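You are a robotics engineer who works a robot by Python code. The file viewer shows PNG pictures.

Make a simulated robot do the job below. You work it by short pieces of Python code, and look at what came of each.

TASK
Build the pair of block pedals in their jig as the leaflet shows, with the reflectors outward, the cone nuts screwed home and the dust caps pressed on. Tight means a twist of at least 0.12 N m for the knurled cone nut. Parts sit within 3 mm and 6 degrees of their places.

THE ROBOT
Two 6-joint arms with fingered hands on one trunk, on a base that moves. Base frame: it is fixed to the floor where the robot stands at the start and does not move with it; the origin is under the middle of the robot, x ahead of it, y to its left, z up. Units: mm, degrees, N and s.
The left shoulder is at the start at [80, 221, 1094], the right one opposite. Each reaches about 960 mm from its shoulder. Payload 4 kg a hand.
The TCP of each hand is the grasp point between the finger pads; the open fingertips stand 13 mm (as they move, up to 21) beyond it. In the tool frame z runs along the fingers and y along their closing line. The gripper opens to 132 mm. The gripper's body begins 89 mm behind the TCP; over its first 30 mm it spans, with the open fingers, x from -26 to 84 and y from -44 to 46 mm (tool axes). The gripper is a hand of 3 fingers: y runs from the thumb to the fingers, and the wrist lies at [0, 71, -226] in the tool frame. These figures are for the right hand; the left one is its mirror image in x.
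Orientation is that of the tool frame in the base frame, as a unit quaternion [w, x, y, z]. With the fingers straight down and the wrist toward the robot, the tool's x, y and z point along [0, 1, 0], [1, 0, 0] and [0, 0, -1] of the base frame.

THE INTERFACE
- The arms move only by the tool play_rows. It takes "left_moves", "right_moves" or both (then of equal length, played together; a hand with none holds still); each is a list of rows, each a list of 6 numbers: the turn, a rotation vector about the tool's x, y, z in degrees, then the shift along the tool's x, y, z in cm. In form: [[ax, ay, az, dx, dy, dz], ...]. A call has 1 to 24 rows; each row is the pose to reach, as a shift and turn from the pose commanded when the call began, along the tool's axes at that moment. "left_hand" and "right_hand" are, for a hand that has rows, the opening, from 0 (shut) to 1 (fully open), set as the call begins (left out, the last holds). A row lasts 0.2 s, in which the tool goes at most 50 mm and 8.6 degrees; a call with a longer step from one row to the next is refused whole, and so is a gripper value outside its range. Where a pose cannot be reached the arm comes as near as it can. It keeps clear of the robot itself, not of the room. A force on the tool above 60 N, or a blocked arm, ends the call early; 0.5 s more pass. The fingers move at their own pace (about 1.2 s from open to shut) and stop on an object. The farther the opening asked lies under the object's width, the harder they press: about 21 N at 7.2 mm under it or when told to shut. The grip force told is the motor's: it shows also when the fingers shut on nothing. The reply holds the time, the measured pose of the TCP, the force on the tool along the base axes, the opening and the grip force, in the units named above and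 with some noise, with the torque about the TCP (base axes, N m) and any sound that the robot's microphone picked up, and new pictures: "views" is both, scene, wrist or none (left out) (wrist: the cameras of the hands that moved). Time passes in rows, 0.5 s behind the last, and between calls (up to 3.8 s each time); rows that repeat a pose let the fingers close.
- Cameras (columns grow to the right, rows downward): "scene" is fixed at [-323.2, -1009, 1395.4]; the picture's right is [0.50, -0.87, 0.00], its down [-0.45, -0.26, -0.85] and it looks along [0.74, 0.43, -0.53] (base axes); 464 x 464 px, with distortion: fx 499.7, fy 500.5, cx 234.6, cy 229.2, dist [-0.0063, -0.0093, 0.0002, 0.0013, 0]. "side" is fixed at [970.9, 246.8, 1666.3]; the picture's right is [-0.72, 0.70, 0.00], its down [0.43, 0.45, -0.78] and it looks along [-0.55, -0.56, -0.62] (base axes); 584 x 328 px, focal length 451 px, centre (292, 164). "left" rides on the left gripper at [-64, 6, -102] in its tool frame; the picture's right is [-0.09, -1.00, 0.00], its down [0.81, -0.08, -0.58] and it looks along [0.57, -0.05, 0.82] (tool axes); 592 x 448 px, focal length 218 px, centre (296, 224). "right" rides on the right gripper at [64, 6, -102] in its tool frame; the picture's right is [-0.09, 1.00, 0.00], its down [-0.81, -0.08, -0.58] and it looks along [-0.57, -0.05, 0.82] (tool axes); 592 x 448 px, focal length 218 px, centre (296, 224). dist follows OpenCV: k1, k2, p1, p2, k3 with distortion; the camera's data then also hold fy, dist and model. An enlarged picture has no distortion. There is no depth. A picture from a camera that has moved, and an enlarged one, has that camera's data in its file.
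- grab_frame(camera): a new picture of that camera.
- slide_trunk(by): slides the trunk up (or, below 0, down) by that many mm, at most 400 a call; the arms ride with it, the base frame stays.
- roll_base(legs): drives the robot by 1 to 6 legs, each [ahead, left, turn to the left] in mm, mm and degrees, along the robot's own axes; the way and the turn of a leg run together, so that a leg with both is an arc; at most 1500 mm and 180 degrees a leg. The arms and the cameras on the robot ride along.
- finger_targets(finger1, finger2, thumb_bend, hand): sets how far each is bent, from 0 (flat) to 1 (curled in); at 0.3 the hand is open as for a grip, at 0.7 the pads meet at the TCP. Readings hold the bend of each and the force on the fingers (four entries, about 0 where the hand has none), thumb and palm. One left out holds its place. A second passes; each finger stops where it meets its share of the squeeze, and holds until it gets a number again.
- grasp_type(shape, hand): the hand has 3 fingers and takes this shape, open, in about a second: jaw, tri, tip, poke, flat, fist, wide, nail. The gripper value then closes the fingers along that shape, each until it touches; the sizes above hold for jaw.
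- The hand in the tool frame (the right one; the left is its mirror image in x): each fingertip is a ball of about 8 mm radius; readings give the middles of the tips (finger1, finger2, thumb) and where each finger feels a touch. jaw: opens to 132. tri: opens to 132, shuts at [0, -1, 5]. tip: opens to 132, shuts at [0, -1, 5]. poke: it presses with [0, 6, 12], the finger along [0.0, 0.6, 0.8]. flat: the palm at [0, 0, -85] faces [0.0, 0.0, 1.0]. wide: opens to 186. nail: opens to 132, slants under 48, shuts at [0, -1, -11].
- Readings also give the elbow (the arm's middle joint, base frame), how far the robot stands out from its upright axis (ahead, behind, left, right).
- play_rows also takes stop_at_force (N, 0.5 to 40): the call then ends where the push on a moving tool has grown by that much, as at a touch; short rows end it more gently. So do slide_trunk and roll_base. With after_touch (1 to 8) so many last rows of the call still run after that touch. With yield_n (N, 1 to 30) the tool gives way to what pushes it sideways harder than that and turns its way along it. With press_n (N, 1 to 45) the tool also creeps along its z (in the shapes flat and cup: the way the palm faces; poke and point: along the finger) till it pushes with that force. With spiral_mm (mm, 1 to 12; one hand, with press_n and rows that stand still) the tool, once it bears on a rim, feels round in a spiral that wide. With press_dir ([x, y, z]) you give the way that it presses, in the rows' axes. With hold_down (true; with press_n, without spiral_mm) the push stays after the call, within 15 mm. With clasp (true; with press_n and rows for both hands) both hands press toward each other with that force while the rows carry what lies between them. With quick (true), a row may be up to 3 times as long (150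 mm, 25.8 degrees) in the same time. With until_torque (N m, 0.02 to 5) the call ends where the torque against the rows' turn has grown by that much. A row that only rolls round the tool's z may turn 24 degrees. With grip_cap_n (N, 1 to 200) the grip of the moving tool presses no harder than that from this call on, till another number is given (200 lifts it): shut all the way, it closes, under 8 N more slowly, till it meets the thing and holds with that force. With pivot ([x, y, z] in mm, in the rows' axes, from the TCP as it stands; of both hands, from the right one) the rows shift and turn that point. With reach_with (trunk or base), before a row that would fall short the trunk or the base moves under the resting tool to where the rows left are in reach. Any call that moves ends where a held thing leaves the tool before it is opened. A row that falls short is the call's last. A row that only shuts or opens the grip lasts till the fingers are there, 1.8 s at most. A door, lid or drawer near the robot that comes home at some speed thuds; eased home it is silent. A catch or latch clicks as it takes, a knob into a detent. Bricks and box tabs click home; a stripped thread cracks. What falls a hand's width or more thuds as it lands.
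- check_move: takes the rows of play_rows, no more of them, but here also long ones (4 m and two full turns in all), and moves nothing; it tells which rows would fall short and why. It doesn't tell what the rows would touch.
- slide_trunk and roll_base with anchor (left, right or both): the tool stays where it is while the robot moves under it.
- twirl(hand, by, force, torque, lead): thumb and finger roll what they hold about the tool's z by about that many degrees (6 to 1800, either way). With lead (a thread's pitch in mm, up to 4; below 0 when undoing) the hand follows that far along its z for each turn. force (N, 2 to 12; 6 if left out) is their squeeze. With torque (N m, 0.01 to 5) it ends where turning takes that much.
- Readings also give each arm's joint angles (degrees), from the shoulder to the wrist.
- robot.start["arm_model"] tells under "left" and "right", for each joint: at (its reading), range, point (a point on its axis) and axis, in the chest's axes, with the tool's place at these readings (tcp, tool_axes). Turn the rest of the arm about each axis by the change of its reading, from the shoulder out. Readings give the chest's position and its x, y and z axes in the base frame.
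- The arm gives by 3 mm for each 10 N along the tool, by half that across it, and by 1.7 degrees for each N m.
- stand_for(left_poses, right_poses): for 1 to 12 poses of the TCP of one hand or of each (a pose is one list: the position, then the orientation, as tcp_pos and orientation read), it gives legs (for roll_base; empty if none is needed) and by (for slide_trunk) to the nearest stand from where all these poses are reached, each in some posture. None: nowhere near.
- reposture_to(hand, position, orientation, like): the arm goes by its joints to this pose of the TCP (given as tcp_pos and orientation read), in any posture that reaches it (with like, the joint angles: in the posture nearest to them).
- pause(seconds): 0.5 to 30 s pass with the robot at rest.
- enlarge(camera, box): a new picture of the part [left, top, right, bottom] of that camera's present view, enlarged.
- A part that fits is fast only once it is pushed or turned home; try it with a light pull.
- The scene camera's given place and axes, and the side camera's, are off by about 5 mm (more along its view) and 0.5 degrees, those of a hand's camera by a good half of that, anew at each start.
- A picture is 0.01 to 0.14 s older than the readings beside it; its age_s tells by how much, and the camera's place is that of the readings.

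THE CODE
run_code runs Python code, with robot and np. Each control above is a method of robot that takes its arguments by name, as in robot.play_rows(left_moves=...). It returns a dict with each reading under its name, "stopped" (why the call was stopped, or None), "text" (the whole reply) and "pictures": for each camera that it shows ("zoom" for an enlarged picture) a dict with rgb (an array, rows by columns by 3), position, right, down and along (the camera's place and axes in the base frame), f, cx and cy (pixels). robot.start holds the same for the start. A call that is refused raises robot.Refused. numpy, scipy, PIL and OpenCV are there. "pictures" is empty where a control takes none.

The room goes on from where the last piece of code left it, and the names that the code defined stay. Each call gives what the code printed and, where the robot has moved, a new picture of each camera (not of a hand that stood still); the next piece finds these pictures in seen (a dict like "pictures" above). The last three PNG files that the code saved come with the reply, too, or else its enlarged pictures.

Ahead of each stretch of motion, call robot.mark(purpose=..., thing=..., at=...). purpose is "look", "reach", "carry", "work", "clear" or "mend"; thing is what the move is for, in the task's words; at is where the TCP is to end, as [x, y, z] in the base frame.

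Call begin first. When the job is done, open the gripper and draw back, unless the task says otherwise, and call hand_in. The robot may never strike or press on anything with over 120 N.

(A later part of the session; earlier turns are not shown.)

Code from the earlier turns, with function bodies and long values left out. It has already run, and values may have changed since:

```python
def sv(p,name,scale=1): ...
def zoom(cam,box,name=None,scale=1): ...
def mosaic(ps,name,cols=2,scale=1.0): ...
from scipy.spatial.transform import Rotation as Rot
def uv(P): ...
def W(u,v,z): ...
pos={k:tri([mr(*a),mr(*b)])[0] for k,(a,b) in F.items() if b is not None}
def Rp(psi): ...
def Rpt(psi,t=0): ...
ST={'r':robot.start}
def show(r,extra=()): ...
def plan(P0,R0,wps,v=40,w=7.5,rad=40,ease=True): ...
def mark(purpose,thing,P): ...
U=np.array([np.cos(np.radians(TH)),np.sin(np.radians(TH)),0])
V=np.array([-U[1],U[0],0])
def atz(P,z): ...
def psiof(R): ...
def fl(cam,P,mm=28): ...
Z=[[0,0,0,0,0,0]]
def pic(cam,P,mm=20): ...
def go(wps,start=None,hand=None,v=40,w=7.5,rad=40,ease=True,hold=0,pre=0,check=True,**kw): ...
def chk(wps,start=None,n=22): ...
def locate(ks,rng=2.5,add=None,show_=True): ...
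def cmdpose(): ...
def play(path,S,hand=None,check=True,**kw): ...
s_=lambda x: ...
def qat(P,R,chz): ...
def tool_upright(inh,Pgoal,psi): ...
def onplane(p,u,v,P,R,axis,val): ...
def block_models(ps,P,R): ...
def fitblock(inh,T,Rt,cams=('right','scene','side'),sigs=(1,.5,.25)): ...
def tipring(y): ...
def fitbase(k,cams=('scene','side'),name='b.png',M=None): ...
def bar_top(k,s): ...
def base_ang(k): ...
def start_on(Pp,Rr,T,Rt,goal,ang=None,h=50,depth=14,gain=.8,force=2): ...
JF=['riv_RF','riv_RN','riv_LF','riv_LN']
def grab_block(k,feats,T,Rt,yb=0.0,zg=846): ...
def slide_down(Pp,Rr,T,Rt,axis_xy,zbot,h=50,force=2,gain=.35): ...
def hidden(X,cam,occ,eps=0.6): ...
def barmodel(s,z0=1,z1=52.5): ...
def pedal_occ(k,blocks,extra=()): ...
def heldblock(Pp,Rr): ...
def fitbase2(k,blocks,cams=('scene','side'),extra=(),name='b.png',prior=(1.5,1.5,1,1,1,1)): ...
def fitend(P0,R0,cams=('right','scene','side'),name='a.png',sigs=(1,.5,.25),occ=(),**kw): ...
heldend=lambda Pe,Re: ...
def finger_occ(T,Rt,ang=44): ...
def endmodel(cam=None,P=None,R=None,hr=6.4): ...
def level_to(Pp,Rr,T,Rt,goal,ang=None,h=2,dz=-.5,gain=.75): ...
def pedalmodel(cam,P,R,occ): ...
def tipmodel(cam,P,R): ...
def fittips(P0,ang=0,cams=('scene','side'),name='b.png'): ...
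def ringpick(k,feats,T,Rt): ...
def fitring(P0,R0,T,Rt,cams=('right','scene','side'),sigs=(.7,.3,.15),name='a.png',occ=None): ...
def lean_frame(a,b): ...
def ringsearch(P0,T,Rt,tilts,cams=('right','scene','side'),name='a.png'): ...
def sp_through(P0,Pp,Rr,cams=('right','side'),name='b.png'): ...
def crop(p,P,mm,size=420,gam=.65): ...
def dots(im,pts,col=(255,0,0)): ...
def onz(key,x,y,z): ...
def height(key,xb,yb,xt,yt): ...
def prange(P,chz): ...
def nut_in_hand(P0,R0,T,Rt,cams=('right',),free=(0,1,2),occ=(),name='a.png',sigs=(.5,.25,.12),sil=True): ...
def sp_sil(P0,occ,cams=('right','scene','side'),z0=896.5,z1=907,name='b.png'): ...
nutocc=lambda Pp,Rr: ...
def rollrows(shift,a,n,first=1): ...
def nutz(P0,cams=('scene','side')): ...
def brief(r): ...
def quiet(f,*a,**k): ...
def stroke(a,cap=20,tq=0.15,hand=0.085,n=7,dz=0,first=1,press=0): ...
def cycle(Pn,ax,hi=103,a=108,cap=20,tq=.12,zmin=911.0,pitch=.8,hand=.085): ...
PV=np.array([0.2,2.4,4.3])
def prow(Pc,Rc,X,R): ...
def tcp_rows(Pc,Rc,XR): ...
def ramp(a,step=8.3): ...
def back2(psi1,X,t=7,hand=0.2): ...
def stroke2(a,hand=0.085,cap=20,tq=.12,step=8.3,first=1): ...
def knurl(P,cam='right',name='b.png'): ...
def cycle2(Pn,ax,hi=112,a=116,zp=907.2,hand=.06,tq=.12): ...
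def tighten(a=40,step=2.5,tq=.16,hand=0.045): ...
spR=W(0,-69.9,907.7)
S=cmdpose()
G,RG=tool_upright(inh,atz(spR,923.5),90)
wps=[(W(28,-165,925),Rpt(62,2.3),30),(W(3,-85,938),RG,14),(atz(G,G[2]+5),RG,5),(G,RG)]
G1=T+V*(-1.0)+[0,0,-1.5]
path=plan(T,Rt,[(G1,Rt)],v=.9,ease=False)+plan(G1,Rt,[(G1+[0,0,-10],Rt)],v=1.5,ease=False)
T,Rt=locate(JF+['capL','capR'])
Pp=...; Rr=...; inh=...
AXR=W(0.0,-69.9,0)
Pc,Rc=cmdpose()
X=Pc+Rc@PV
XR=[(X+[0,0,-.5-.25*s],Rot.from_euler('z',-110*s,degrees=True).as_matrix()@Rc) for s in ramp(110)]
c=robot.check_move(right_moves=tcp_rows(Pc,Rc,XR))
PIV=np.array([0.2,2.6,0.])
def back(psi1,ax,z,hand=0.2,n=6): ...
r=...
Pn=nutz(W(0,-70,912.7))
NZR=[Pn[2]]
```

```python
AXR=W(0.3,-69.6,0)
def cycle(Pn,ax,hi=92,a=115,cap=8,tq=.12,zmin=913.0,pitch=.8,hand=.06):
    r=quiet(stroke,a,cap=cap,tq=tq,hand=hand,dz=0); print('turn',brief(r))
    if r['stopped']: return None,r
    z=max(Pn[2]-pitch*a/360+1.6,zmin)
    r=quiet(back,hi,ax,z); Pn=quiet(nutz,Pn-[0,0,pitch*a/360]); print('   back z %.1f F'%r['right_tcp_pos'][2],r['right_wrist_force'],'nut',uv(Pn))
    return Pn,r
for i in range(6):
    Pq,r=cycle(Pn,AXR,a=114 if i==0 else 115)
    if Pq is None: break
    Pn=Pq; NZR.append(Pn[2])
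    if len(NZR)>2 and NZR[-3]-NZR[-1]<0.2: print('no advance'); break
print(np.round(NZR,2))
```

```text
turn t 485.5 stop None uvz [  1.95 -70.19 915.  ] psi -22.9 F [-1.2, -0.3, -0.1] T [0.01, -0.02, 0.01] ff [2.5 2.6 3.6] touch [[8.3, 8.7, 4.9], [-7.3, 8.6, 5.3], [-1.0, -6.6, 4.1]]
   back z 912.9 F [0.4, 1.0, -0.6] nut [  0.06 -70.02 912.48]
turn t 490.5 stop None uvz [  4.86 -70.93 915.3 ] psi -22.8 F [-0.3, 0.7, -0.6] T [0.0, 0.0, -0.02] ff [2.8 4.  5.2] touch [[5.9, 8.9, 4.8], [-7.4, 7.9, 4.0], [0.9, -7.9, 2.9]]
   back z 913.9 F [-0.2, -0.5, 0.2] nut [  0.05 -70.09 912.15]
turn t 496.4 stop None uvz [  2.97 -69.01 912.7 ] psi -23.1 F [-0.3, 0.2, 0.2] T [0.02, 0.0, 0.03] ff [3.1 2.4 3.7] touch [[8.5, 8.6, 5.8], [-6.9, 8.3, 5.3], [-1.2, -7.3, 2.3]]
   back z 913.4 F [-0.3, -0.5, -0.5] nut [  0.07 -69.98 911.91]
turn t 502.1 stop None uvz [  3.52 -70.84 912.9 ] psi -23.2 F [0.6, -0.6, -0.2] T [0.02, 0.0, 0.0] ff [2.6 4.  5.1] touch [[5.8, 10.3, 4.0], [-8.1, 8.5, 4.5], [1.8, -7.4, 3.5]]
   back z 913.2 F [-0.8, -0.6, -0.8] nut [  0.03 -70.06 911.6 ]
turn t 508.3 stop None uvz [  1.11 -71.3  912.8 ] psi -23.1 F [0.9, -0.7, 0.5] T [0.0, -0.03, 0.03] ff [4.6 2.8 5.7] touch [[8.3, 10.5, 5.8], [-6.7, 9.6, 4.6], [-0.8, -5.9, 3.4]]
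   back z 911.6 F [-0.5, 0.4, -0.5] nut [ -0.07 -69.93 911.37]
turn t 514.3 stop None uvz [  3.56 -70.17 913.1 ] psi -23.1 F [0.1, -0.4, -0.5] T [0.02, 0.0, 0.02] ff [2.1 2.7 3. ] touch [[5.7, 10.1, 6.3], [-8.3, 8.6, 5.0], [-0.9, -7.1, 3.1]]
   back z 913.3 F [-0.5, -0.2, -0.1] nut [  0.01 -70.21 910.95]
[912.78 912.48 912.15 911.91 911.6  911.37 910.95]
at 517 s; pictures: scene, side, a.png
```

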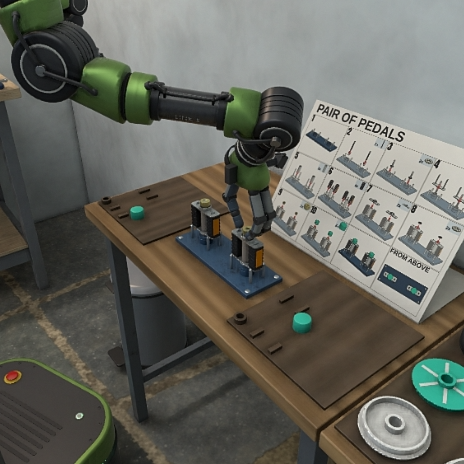

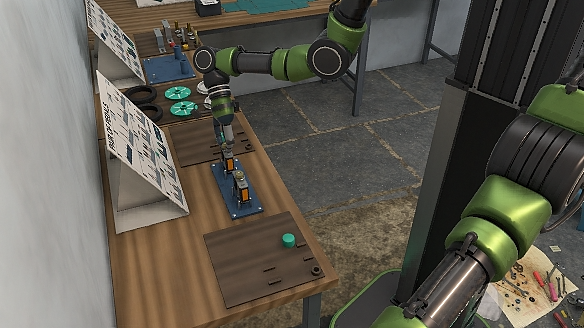

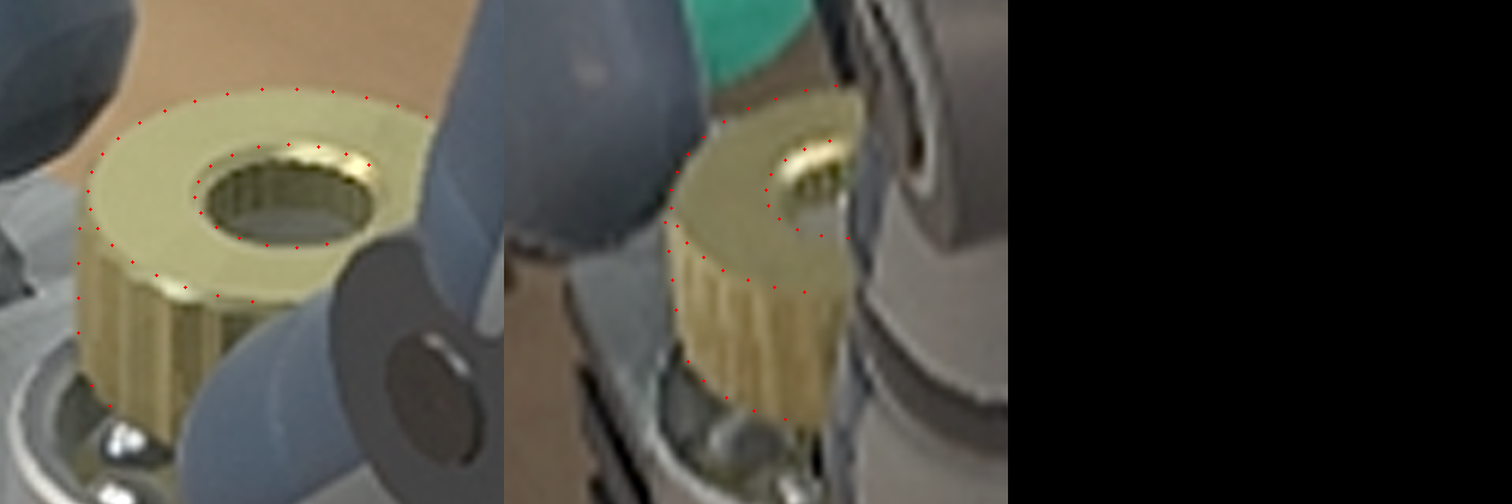

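```python
for i in range(4):
    Pq,r=cycle(Pn,AXR)
    if Pq is None: break
    Pn=Pq; NZR.append(Pn[2])
    if NZR[-3]-NZR[-1]<0.2: print('no advance'); break
print(np.round(NZR,2))
if Pq is not None:
    r=quiet(stroke,115,cap=8,tq=.12,hand=.06); print('turn',brief(r))
    r=back2(106,atz(AXR,907.5)); Pn=nutz(Pn-[0,0,.3]); NZR.append(Pn[2])
```

```text
turn t 520.4 stop None uvz [  1.68 -70.85 913.  ] psi -22.9 F [0.3, 0.1, 0.5] T [0.0, -0.04, 0.04] ff [2.9 2.5 4.3] touch [[6.8, 9.0, 5.4], [-6.8, 8.6, 4.9], [-0.7, -7.7, 4.7]]
   back z 914.1 F [0.0, -0.8, 0.1] nut [ -0.09 -70.68 910.28]
turn t 526.1 stop None uvz [  3.64 -71.65 912.7 ] psi -22.9 F [1.0, 0.7, 0.0] T [0.03, -0.01, 0.02] ff [5.4 2.6 6.4] touch [[8.8, 10.7, 5.1], [-6.1, 7.7, 5.1], [1.6, -8.1, 3.3]]
   back z 913.4 F [0.3, -0.1, -0.1] nut [ -0.14 -70.69 909.88]
turn t 531.7 stop None uvz [  2.93 -70.98 913.9 ] psi -22.9 F [0.7, 0.2, 0.0] T [0.0, -0.04, 0.0] ff [3. 2. 4.] touch [[7.3, 9.9, 5.7], [-6.9, 9.1, 4.0], [1.1, -7.1, 4.2]]
   back z 914.7 F [-0.8, -0.1, -1.0] nut [  0.07 -70.24 910.06]
turn t 537.2 stop None uvz [  2.56 -68.53 912.2 ] psi -22.9 F [0.0, -0.7, 0.0] T [0.02, -0.01, -0.02] ff [4.2 2.6 4.9] touch [[8.3, 8.6, 5.0], [-6.1, 9.4, 5.2], [-0.5, -7.0, 2.9]]
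   back z 913.1 F [1.1, -0.1, 0.2] nut [ -0.07 -70.8  909.27]
[912.78 912.48 912.15 911.91 911.6  911.37 910.95 910.28 909.88 910.06 909.27]
turn t 543.0 stop None uvz [  4.19 -70.12 911.4 ] psi -22.9 F [0.0, 0.3, 0.3] T [0.01, -0.02, 0.02] ff [3.4 3.2 5.4] touch [[7.4, 10.9, 4.9], [-7.9, 9.6, 4.6], [0.8, -5.4, 3.6]]
t 547.8 stop None | uvz [  0.18 -65.95 910.4 ] psi 105.86 tilt uv [ 1.94 -6.6 ] | F [-0.75 -0.53  0.6 ] T [-0.02, 0.0, -0.04]
   gap 26.8 grip 0.0 tips [[12.4, 21.5, 5.2], [-11.2, 20.7, 5.3], [0.8, -21.7, 4.0]] ff [0.0, 0.0, 0.0, 0.0, 0.2, 0.1] q [61.7, 9.3, 0.0, 75.2, 19.8, -111.3, 37.6] chest z 1579.3
   > right joints allow a turn about the tool's z of: [130.0, -10.0]
  fit3 [ -0.06 -70.03 909.07] lean [0. 0.] ang 0.00 scores [0.82 1.07]
  in tool [-0.65  3.49  2.18] [1 1]
at 548 s; pictures: scene, right, side, a.png
```

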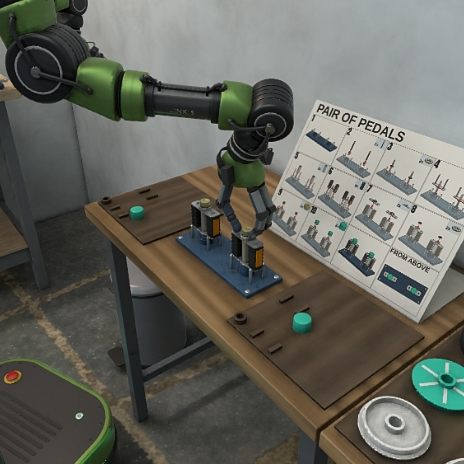

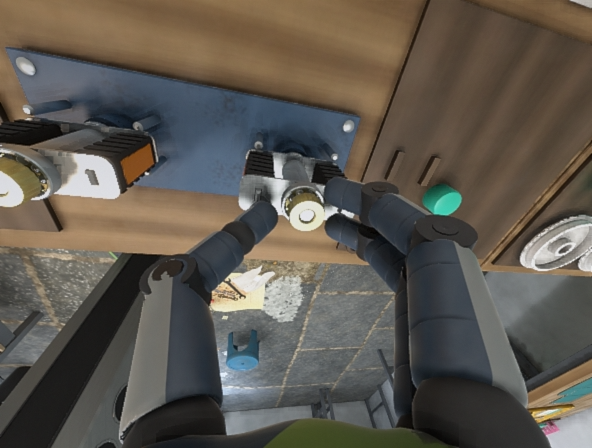

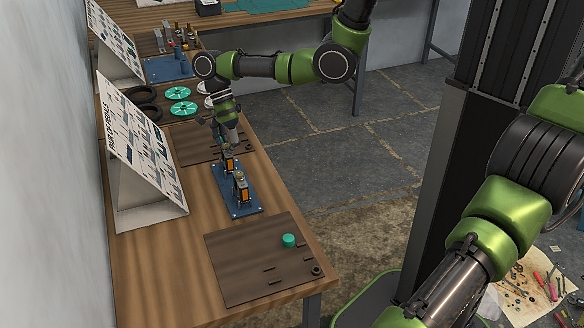

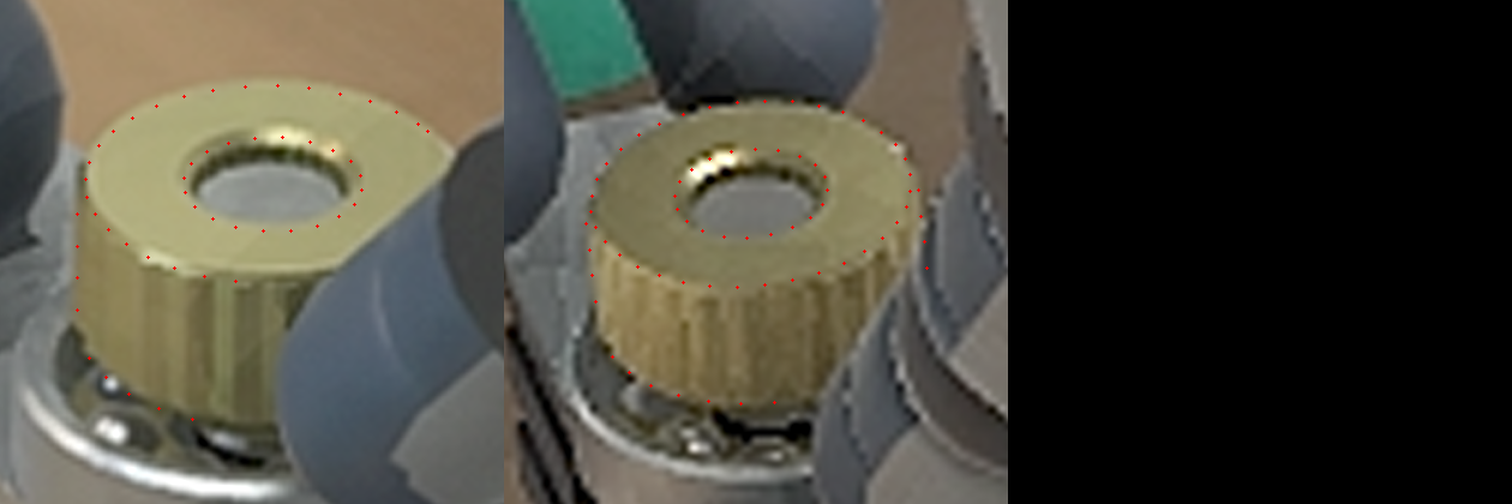

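```python
r=stroke2(126,hand=.06,tq=.12)
n=0
while not r['stopped'] and n<2:
    n+=1
    r=quiet(back2,106,atz(W(0.1,-69.9,0),907.6)); Pn=quiet(nutz,W(0,-70,909.2)); NZR.append(Pn[2]); print('nut',uv(Pn),'tcp z',r['right_tcp_pos'][2])
    r=stroke2(126,hand=.06,tq=.12)
T,Rt=locate(JF+['capL','capR'])
ims=[crop(pic(c,W(0,-70,903),34),W(0,-70,903),30,560)[0] for c in('right','scene','side')]; mosaic(ims,'b.png',3)
```

```text
t 552.8 stop stopped in row 18 (right hand): the torque grew by the amount asked; the commanded pose is now the measured one | uvz [  3.73 -71.08 910.1 ] psi -16.08 tilt uv [-6.66  1.81] | F [ 0.06 -0.41  0.4 ] T [-0.03, -0.03, 0.11]
   gap 14.1 grip 19.7 tips [[12.0, 11.1, 3.3], [-12.3, 14.7, 4.8], [0.4, -13.2, 3.2]] ff [10.6, 11.4, 0.1, 0.0, 15.1, 0.0] q [60.4, -1.7, 0.0, 88.1, 14.2, -55.9, 153.5] chest z 1579.3
   > right_touch: [[7.0, 8.3, 3.5], [-8.9, 11.2, 4.4], [-1.3, -7.0, 3.8]]
   > right joints allow a turn about the tool's z of: [10.0, -110.0]
   > stopped in row 18 (right hand): the torque grew by the amount asked; the commanded pose is now the measured one
located [  3.54 -69.94 909.89] psi -16.16 tilt [-6.59  1.88] corr [-0.01  1.03 -0.03] res {'riv_RF': 0.05, 'riv_RN': 0.06, 'riv_LF': 0.05}
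at 553 s; pictures: scene, right, side, b.png
```

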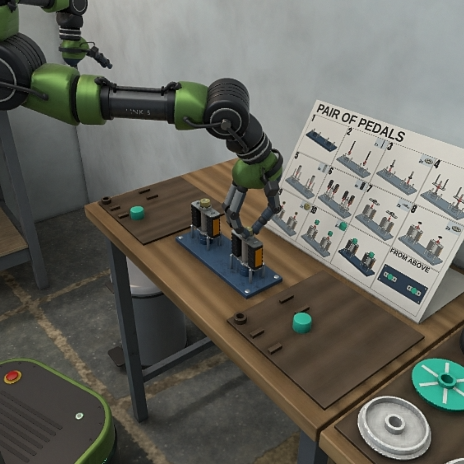

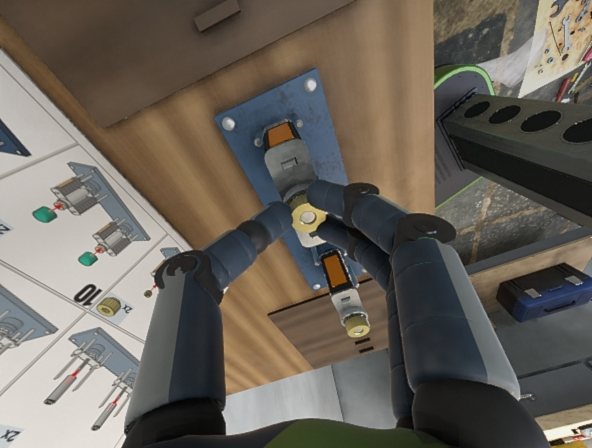

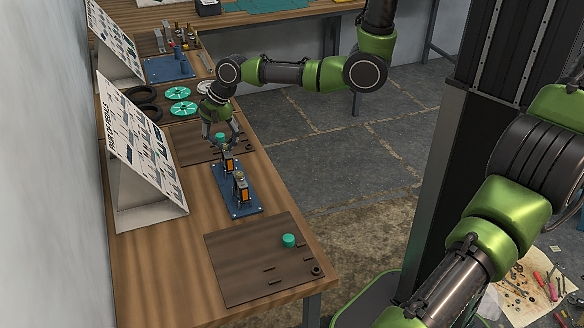

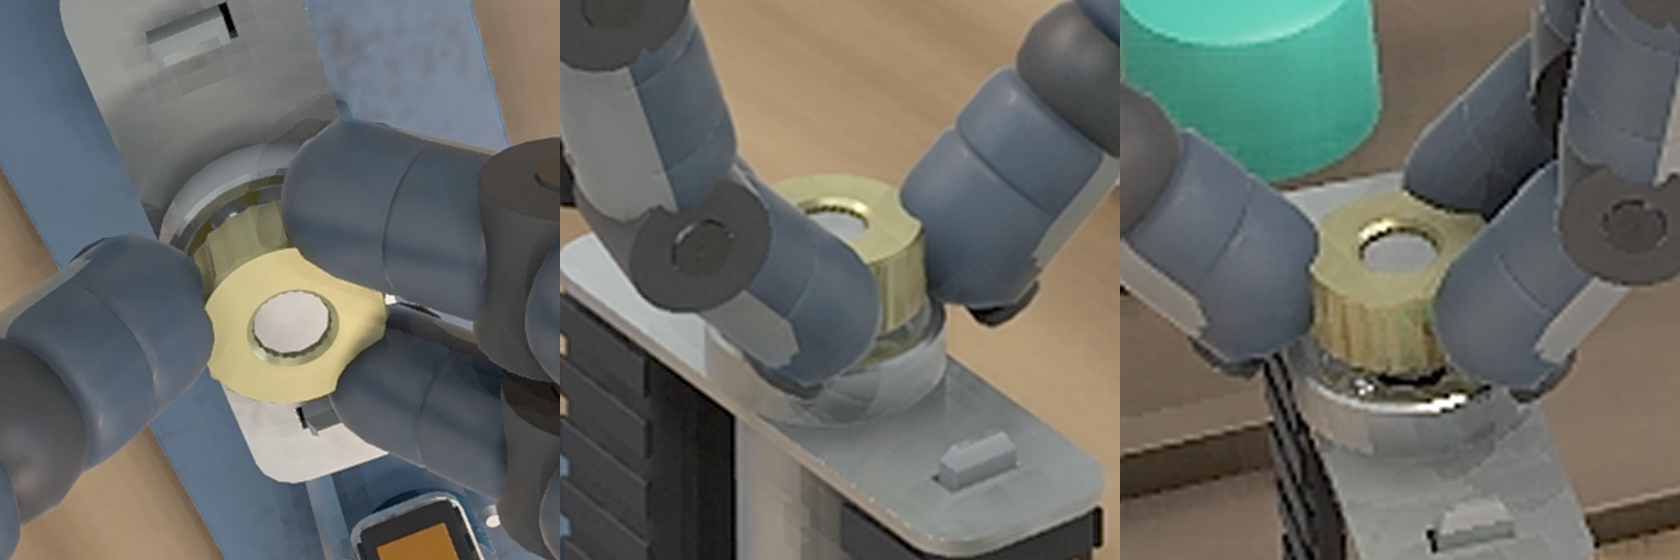

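```python
Pc,Rc=cmdpose(); X=Pc+Rc@PV
for a in (12,11,10,9,8):
    c=robot.check_move(right_moves=tcp_rows(Pc,Rc,[(X,Rot.from_euler('z',-a,degrees=True).as_matrix()@Rc)]))
    if 'every row is in reach' in c['text']: break
print(a)
r=tighten(a=a,step=a/6,tq=.095,hand=None)
```

```text
12
t 554.4 stop None | uvz [  3.66 -71.43 910.  ] psi -28.49 tilt uv [-5.83  3.22] | F [-0.79 -0.44 -0.4 ] T [0.01, -0.01, 0.1]
   gap 14.5 grip 18.3 tips [[12.3, 8.6, 2.5], [-12.3, 14.7, 4.8], [0.4, -13.2, 3.2]] ff [8.4, 14.5, 0.1, 0.0, 12.7, 0.1] q [59.1, -2.1, 0.0, 88.5, 5.6, -53.3, 169.9] chest z 1579.3
   > right_touch: [[6.1, 7.5, 2.8], [-8.5, 11.5, 5.6], [-1.5, -7.0, 2.6]]
   > right joints allow a turn about the tool's z of: [0.0, -120.0]
at 554 s; pictures: scene, right, side
```

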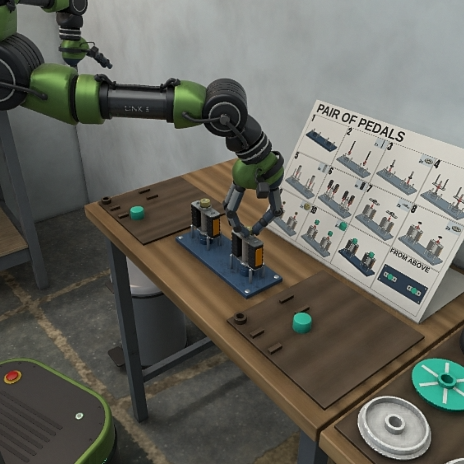

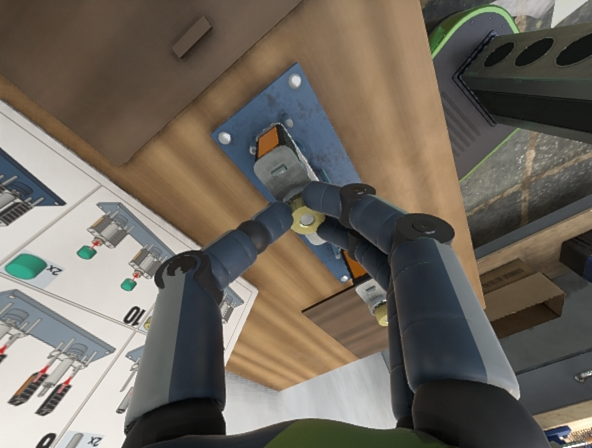

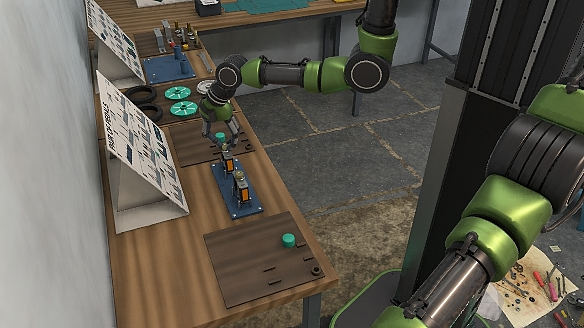

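```python
r=back2(45,atz(W(0.0,-69.9,0),907.5))
Pn=nutz(W(0,-70,909.1))
T,Rt=ST['pose']; print('pivot',uv(T+Rt@PV))
```

```text
t 557.8 stop None | uvz [  0.99 -67.12 911.5 ] psi 45.10 tilt uv [-4.94 -4.97] | F [0.55 0.23 0.3 ] T [0.01, -0.02, -0.03]
   gap 25.3 grip 0.1 tips [[12.0, 20.6, 4.7], [-12.5, 21.1, 4.8], [-0.1, -21.8, 4.6]] ff [0.0, 0.0, 0.0, 0.0, 0.1, 0.1] q [64.2, 3.3, 0.0, 82.6, 33.2, -84.6, 90.4] chest z 1579.2
   > right joints allow a turn about the tool's z of: [70.0, -60.0]
  fit3 [ -0.14 -69.6  908.74] lean [0. 0.] ang 0.00 scores [0.37 0.92]
  in tool [0.66 1.97 2.52] [0.07 1.  ]
pivot [ -0.92 -69.74 907.02]
at 558 s; pictures: scene, right, side, a.png
```

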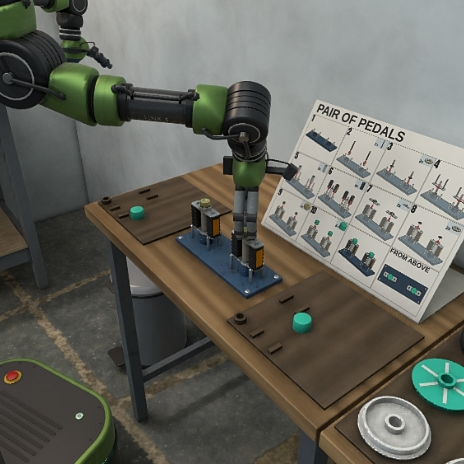

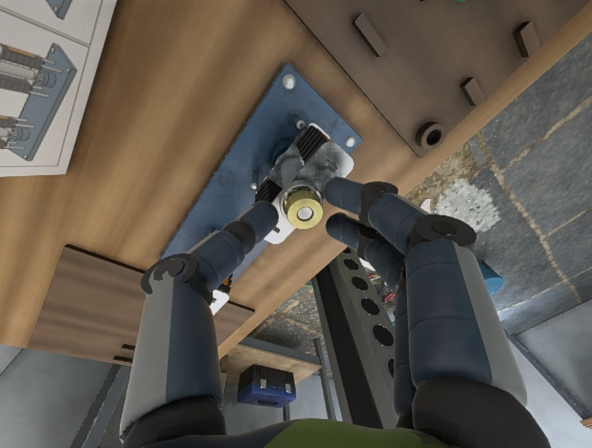

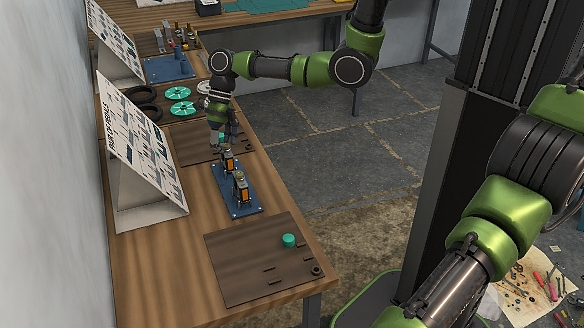

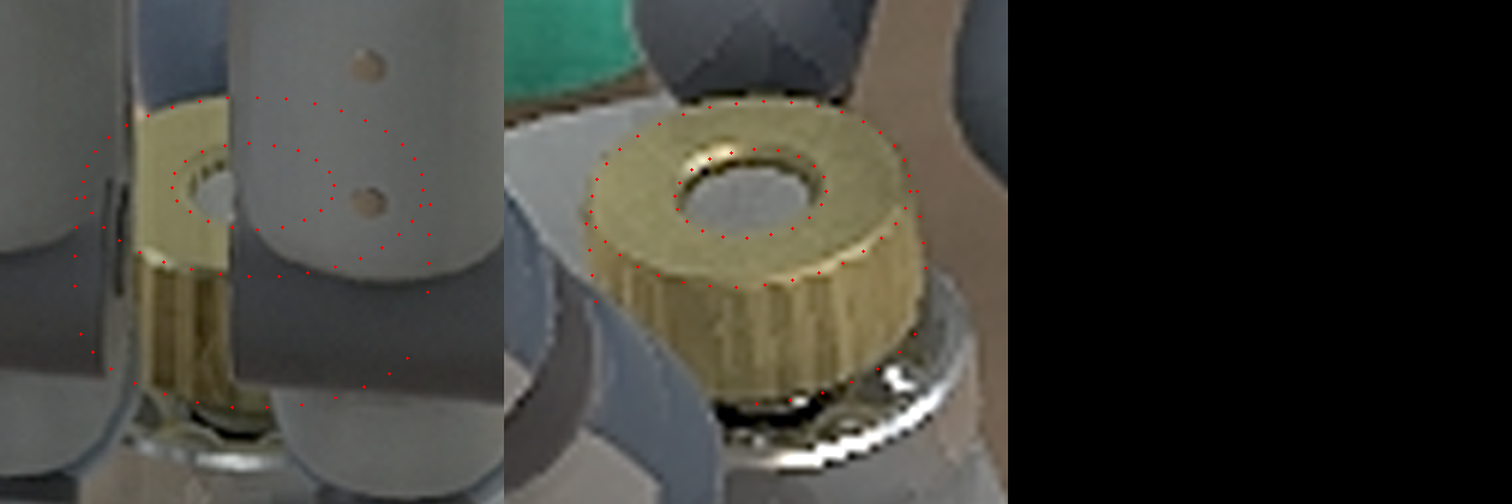

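```python
def tighten(a=40,step=2.5,tq=.16,hand=0.045,first=0):
    Pc,Rc=cmdpose(); X=Pc+Rc@PV
    XR=[(X,Rc)]*first+[(X,Rot.from_euler('z',-s,degrees=True).as_matrix()@Rc) for s in np.arange(step,a+.01,step)]
    kw={} if hand is None else dict(right_hand=hand,grip_cap_n=24)
    rows=[prow(Pc,Rc,*x) for x in XR]
    for i in range(first): rows[i]=[0,0,0,0,0,0]
    return show(robot.play_rows(right_moves=rows,until_torque=tq,pivot=PV.tolist(),**kw))
r=tighten(a=48,step=3,tq=.185,hand=.05,first=1)
```

```text
t 561.1 stop stopped in row 7 (right hand): the torque grew by the amount asked; the commanded pose is now the measured one | uvz [  3.14 -69.16 909.2 ] psi 29.39 tilt uv [-6.25 -3.41] | F [-0.18  0.68 -1.4 ] T [0.02, 0.01, 0.16]
   gap 13.0 grip 18.8 tips [[12.3, 13.4, 4.4], [-11.3, 14.1, 5.0], [0.0, -12.7, 2.8]] ff [12.7, 9.5, 0.1, 0.0, 18.5, 0.0] q [63.8, 1.9, 0.0, 84.1, 32.0, -76.3, 104.2] chest z 1579.3
   > right_touch: [[6.7, 9.6, 4.0], [-8.5, 9.8, 5.0], [0.6, -6.0, 3.5]]
   > right joints allow a turn about the tool's z of: [50.0, -70.0]
   > stopped in row 7 (right hand): the torque grew by the amount asked; the commanded pose is now the measured one
at 561 s; pictures: scene, right, side
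```

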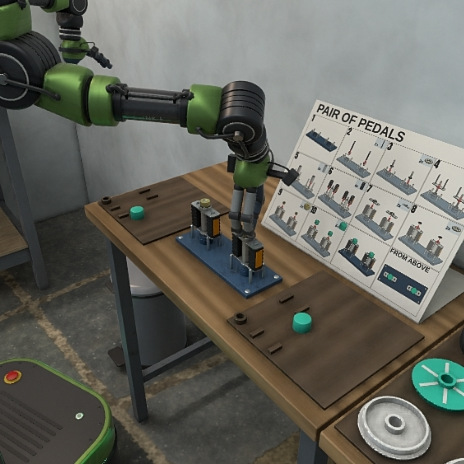

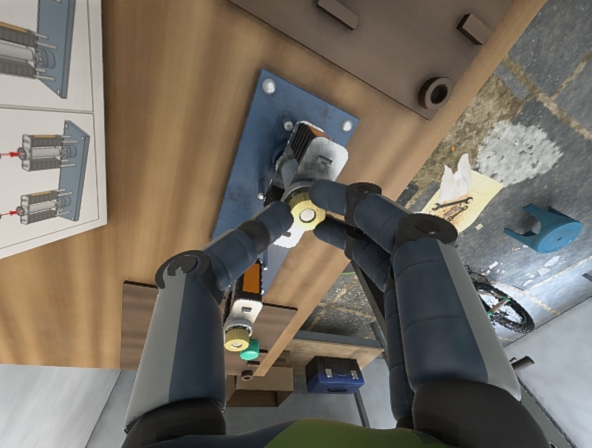

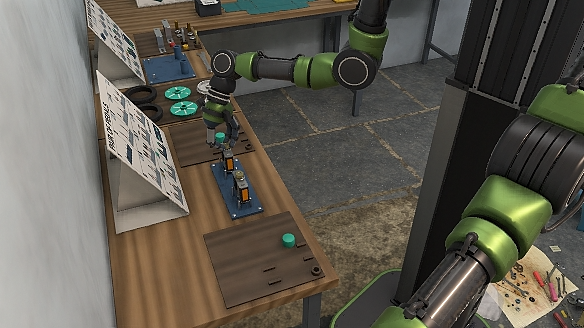

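```python
import inspect
print(pos['capL'],pos['capR'],uv(pos['capL']),uv(pos['capR']))
print(Z)
```

```text
[ 433.94 -311.97  825.93] [ 282.46 -793.49  825.94] [-64.93 258.85 825.93] [ -19.37 -243.88  825.94]
[[0, 0, 0, 0, 0, 0]]
at 561 s; pictures: none, as the robot has not moved
```

```python
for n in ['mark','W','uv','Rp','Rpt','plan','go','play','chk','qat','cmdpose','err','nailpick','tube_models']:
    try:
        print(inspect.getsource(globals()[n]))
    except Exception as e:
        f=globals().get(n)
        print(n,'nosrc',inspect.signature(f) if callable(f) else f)
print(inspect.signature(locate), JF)
print(list(pos.keys()))
show(ST['r']);
```

```text
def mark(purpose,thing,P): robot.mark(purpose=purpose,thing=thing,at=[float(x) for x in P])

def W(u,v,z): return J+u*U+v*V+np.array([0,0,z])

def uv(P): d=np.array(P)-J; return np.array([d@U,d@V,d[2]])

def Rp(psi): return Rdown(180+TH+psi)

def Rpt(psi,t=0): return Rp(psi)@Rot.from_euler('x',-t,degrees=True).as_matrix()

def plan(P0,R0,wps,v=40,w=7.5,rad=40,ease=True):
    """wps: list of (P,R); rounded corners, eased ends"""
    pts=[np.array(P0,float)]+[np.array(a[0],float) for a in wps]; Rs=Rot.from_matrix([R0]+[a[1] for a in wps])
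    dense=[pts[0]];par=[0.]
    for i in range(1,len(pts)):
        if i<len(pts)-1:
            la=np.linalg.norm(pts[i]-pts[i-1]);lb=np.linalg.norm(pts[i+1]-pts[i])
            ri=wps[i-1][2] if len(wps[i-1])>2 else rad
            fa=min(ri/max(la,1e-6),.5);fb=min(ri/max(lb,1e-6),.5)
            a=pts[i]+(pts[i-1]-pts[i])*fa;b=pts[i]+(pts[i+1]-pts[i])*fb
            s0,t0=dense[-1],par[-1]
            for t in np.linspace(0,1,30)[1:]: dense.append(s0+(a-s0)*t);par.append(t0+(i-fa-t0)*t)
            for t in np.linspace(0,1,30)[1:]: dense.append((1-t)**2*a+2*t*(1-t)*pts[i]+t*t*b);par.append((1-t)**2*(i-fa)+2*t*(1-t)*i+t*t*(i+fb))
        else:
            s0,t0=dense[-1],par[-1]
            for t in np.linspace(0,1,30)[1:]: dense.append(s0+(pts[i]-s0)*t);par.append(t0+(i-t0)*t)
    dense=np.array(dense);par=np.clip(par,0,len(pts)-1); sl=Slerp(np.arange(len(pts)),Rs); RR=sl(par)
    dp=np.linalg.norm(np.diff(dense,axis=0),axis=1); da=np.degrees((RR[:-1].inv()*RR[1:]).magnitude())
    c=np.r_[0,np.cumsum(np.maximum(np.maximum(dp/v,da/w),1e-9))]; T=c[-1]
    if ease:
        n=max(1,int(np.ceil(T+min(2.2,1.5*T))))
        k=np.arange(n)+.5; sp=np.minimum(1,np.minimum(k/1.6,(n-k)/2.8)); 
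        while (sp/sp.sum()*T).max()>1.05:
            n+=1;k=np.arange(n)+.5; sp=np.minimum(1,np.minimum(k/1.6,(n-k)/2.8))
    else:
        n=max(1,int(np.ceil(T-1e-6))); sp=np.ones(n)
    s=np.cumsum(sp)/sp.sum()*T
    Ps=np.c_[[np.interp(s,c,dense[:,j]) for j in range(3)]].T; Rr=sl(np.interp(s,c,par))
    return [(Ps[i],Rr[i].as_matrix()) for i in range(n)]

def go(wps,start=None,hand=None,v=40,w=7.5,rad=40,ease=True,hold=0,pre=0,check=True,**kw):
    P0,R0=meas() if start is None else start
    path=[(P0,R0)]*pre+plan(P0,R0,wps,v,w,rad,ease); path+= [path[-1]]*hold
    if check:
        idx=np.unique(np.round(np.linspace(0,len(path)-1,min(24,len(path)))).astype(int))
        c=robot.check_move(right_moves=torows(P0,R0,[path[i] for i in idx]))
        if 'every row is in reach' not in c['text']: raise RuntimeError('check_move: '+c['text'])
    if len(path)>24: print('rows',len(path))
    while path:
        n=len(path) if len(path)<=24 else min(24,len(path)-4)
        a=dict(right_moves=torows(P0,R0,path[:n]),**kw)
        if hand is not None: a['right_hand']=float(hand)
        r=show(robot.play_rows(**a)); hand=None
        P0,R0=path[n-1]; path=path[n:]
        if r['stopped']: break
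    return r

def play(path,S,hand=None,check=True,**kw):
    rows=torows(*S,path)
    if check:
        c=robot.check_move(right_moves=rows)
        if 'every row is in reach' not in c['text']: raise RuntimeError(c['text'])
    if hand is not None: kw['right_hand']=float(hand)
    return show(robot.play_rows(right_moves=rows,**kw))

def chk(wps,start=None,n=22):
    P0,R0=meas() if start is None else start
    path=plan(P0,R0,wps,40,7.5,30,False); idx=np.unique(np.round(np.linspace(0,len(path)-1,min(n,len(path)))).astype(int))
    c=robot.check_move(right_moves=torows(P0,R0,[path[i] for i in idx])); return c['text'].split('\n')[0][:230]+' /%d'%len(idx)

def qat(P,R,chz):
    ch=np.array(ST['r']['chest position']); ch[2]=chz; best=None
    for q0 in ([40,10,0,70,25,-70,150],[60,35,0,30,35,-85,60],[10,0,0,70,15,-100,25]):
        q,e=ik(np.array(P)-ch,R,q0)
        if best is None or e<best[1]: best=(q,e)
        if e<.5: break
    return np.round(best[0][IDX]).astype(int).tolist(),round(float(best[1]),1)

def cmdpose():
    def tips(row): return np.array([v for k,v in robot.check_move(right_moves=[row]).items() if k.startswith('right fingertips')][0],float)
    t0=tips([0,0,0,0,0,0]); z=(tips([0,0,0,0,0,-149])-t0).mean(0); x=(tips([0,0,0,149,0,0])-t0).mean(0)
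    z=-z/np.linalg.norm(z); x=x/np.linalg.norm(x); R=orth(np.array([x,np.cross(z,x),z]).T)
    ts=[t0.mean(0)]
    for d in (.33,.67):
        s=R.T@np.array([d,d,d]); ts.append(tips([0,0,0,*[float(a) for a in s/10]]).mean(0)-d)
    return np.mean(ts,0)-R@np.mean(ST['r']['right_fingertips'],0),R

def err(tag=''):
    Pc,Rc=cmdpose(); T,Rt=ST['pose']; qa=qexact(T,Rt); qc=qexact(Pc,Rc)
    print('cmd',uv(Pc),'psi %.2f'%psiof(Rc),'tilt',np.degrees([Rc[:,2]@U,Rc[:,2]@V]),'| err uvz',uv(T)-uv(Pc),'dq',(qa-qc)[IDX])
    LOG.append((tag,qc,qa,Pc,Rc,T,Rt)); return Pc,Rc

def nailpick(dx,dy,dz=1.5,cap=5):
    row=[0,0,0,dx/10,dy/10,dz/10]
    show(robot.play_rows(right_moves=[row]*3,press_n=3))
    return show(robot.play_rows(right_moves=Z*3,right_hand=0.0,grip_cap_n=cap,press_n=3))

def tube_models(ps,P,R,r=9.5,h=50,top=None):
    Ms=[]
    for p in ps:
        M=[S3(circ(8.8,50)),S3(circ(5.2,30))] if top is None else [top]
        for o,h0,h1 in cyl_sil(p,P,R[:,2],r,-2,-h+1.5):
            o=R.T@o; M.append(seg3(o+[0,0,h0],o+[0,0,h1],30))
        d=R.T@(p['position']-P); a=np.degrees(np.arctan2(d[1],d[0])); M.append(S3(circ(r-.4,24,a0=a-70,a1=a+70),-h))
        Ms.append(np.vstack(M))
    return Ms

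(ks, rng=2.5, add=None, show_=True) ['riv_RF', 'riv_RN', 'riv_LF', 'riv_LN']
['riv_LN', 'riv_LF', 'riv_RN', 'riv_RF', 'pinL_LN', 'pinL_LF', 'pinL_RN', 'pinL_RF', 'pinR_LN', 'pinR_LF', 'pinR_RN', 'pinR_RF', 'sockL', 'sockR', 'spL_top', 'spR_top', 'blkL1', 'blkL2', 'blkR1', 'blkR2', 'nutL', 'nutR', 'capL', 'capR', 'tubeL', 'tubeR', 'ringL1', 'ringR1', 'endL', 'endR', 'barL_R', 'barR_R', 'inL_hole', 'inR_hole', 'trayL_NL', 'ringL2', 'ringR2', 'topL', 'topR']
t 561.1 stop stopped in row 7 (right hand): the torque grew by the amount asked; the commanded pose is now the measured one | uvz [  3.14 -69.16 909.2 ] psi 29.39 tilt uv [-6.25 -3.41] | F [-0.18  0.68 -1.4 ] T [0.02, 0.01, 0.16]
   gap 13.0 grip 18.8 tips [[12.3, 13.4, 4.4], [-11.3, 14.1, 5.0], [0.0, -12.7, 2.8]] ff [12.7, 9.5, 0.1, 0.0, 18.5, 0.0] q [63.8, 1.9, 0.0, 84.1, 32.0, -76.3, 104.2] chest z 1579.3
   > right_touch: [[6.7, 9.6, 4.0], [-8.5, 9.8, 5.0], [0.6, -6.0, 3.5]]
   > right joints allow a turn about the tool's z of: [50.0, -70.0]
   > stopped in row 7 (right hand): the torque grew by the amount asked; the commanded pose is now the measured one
at 561 s; pictures: none, as the robot has not moved
```

```python
ims=[]
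for k in ['capR','capL']:
    for c in ['scene','side']:
        try:
            p=fl(c,pos[k]-[0,0,10],45); im,pr,ry=crop(p,pos[k]-[0,0,10],45,420)
            dots(im,pr(np.array([pos[k]+15*(np.cos(a)*U+np.sin(a)*V) for a in np.linspace(0,6.28,30)])))
            ims.append(im)
        except Exception as e: print(k,c,e)
mosaic(ims,'a.png',2,1.0)
p=robot.grab_frame(camera='scene')['pictures']['scene']; sv(p,'b.png',2)
p=robot.grab_frame(camera='side')['pictures']['side']; sv(p,'c.png',2)
```

```text
at 561 s; pictures: a.png, b.png, c.png
```

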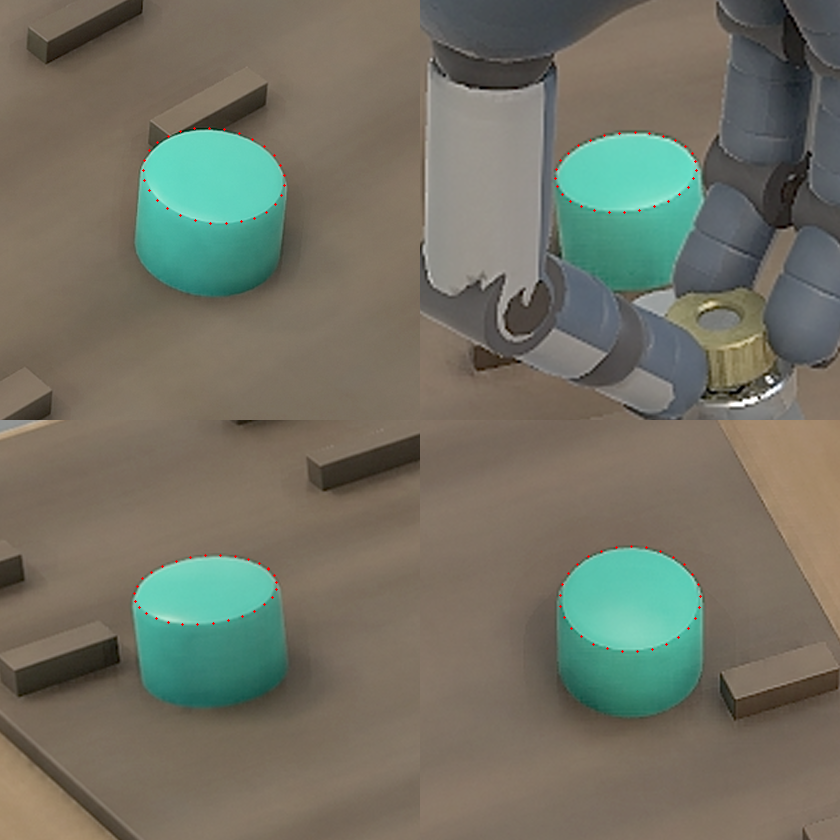

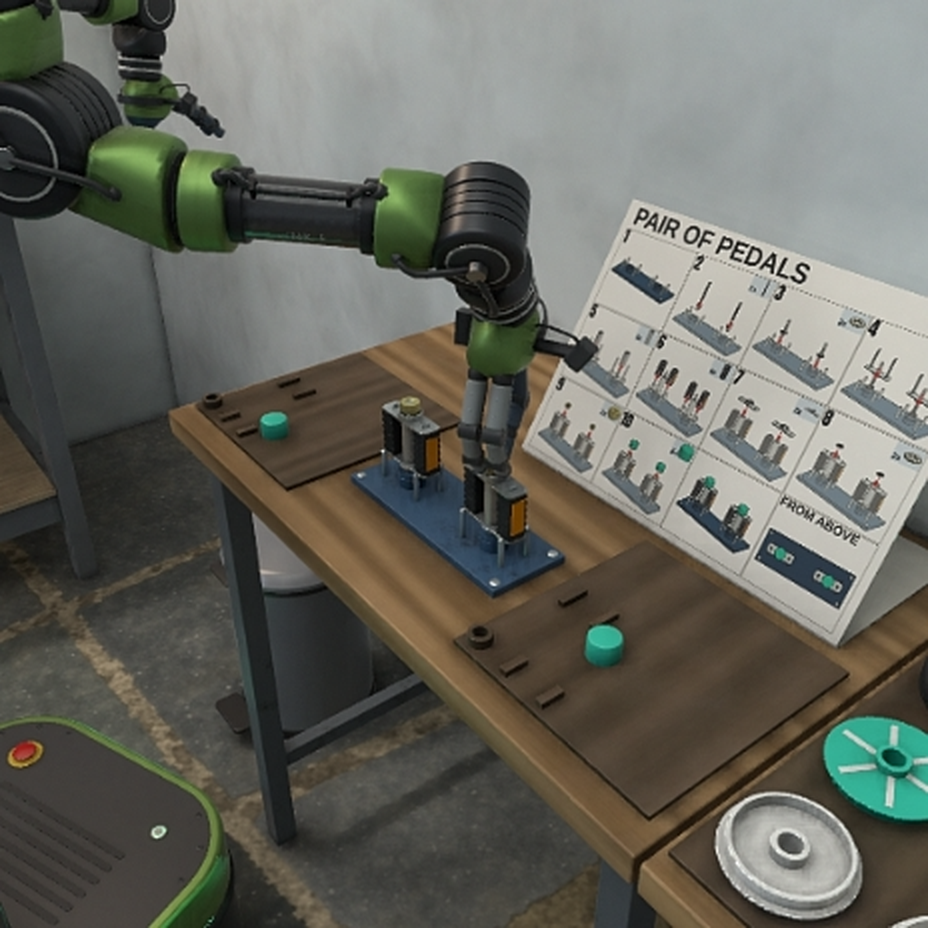

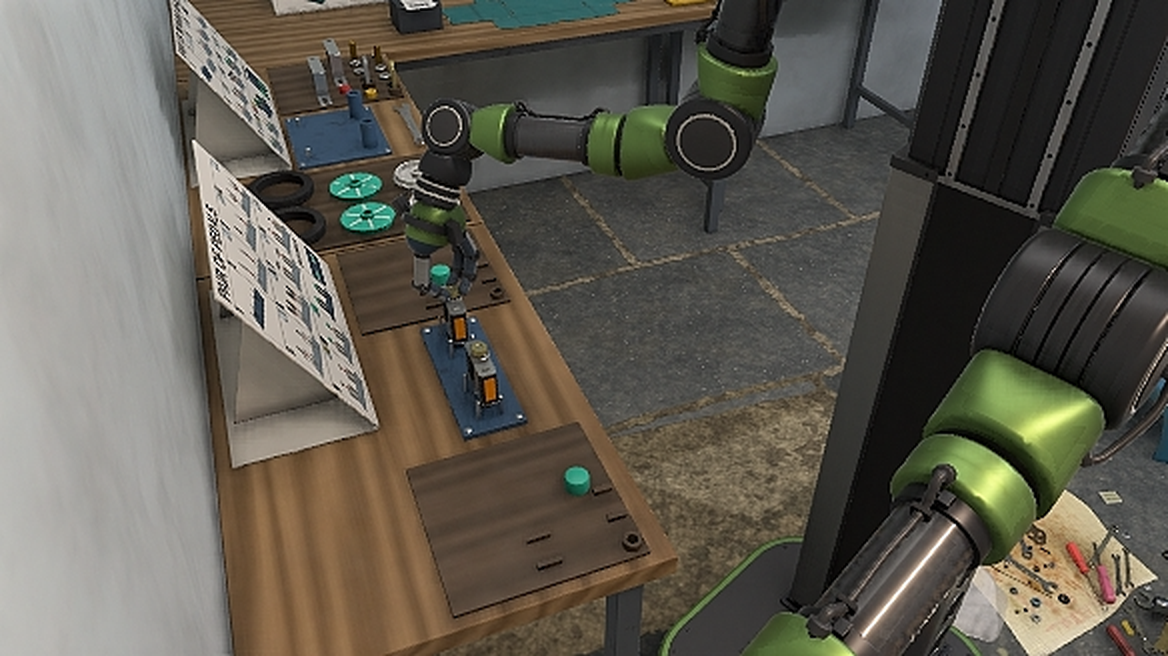

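```python
p1=zoom('scene',[295,210,345,270]); p2=zoom('scene',[330,228,385,288]); p3=zoom('scene',[372,250,430,310])
mosaic([p1,p2,p3],'a.png',3,1.0)
ch=ST['r']['chest position'][2]
for psi in (-15,-8,0,8,15):
    print(psi,[qat(W(-19.4,-243.9,z),Rp(psi),ch) for z in (822,860,940)], qat(W(0,-70,906),Rp(psi),ch))
for psi in (60,70,80,90,100):
    print(psi,[qat(W(-64.9,258.9,z),Rp(psi),ch) for z in (822,860,940)], qat(W(0,70,906),Rp(psi),ch))
```

```text
-15 [([81, 23, 37, 45, -38, 105], 0.0), ([81, 18, 53, 38, -46, 116], 0.0), ([81, 13, 74, 31, -59, 127], 0.0)] ([63, -5, 90, 21, -49, 146], 0.0)
-8 [([82, 25, 34, 48, -42, 97], 0.0), ([82, 19, 51, 40, -50, 108], 0.0), ([82, 14, 72, 34, -63, 119], 0.0)] ([64, -5, 89, 26, -52, 136], 0.0)
0 [([83, 28, 29, 50, -46, 88], 0.0), ([83, 21, 48, 43, -55, 99], 0.0), ([83, 15, 70, 37, -68, 111], 0.0)] ([65, -4, 88, 31, -57, 126], 0.0)
8 [([83, 33, 20, 52, -49, 78], 0.0), ([83, 23, 45, 44, -60, 91], 0.0), ([83, 17, 68, 39, -73, 104], 0.0)] ([66, -3, 87, 35, -62, 118], 0.0)
15 [([83, 37, 12, 53, -51, 69], 3.0), ([83, 25, 42, 44, -63, 85], 0.0), ([83, 18, 66, 40, -77, 97], 0.0)] ([67, -2, 86, 37, -66, 111], 0.0)
60 [([15, -17, 85, 42, -49, 105], 0.0), ([15, -20, 94, 39, -54, 110], 0.0), ([15, -23, 110, 34, -65, 119], 0.0)] ([51, -6, 91, 40, -85, 88], 0.0)
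70 [([17, -16, 84, 43, -57, 95], 0.0), ([17, -18, 93, 41, -62, 100], 0.0), ([17, -21, 109, 37, -72, 109], 0.0)] ([51, -5, 89, 39, -91, 80], 0.0)
80 [([18, -14, 83, 43, -64, 87], 0.0), ([18, -16, 92, 42, -69, 92], 0.0), ([18, -19, 108, 39, -79, 101], 0.0)] ([51, -3, 87, 38, -97, 73], 0.0)
90 [([18, -12, 81, 43, -71, 80], 0.0), ([18, -15, 90, 41, -76, 84], 0.0), ([18, -18, 106, 40, -86, 93], 0.0)] ([50, -1, 85, 36, -102, 65], 0.0)
100 [([18, -10, 80, 41, -78, 72], 0.0), ([18, -13, 89, 40, -83, 77], 0.0), ([18, -16, 105, 40, -93, 85], 0.0)] ([49, 1, 83, 33, -107, 57], 0.0)
at 561 s; pictures: a.png
```

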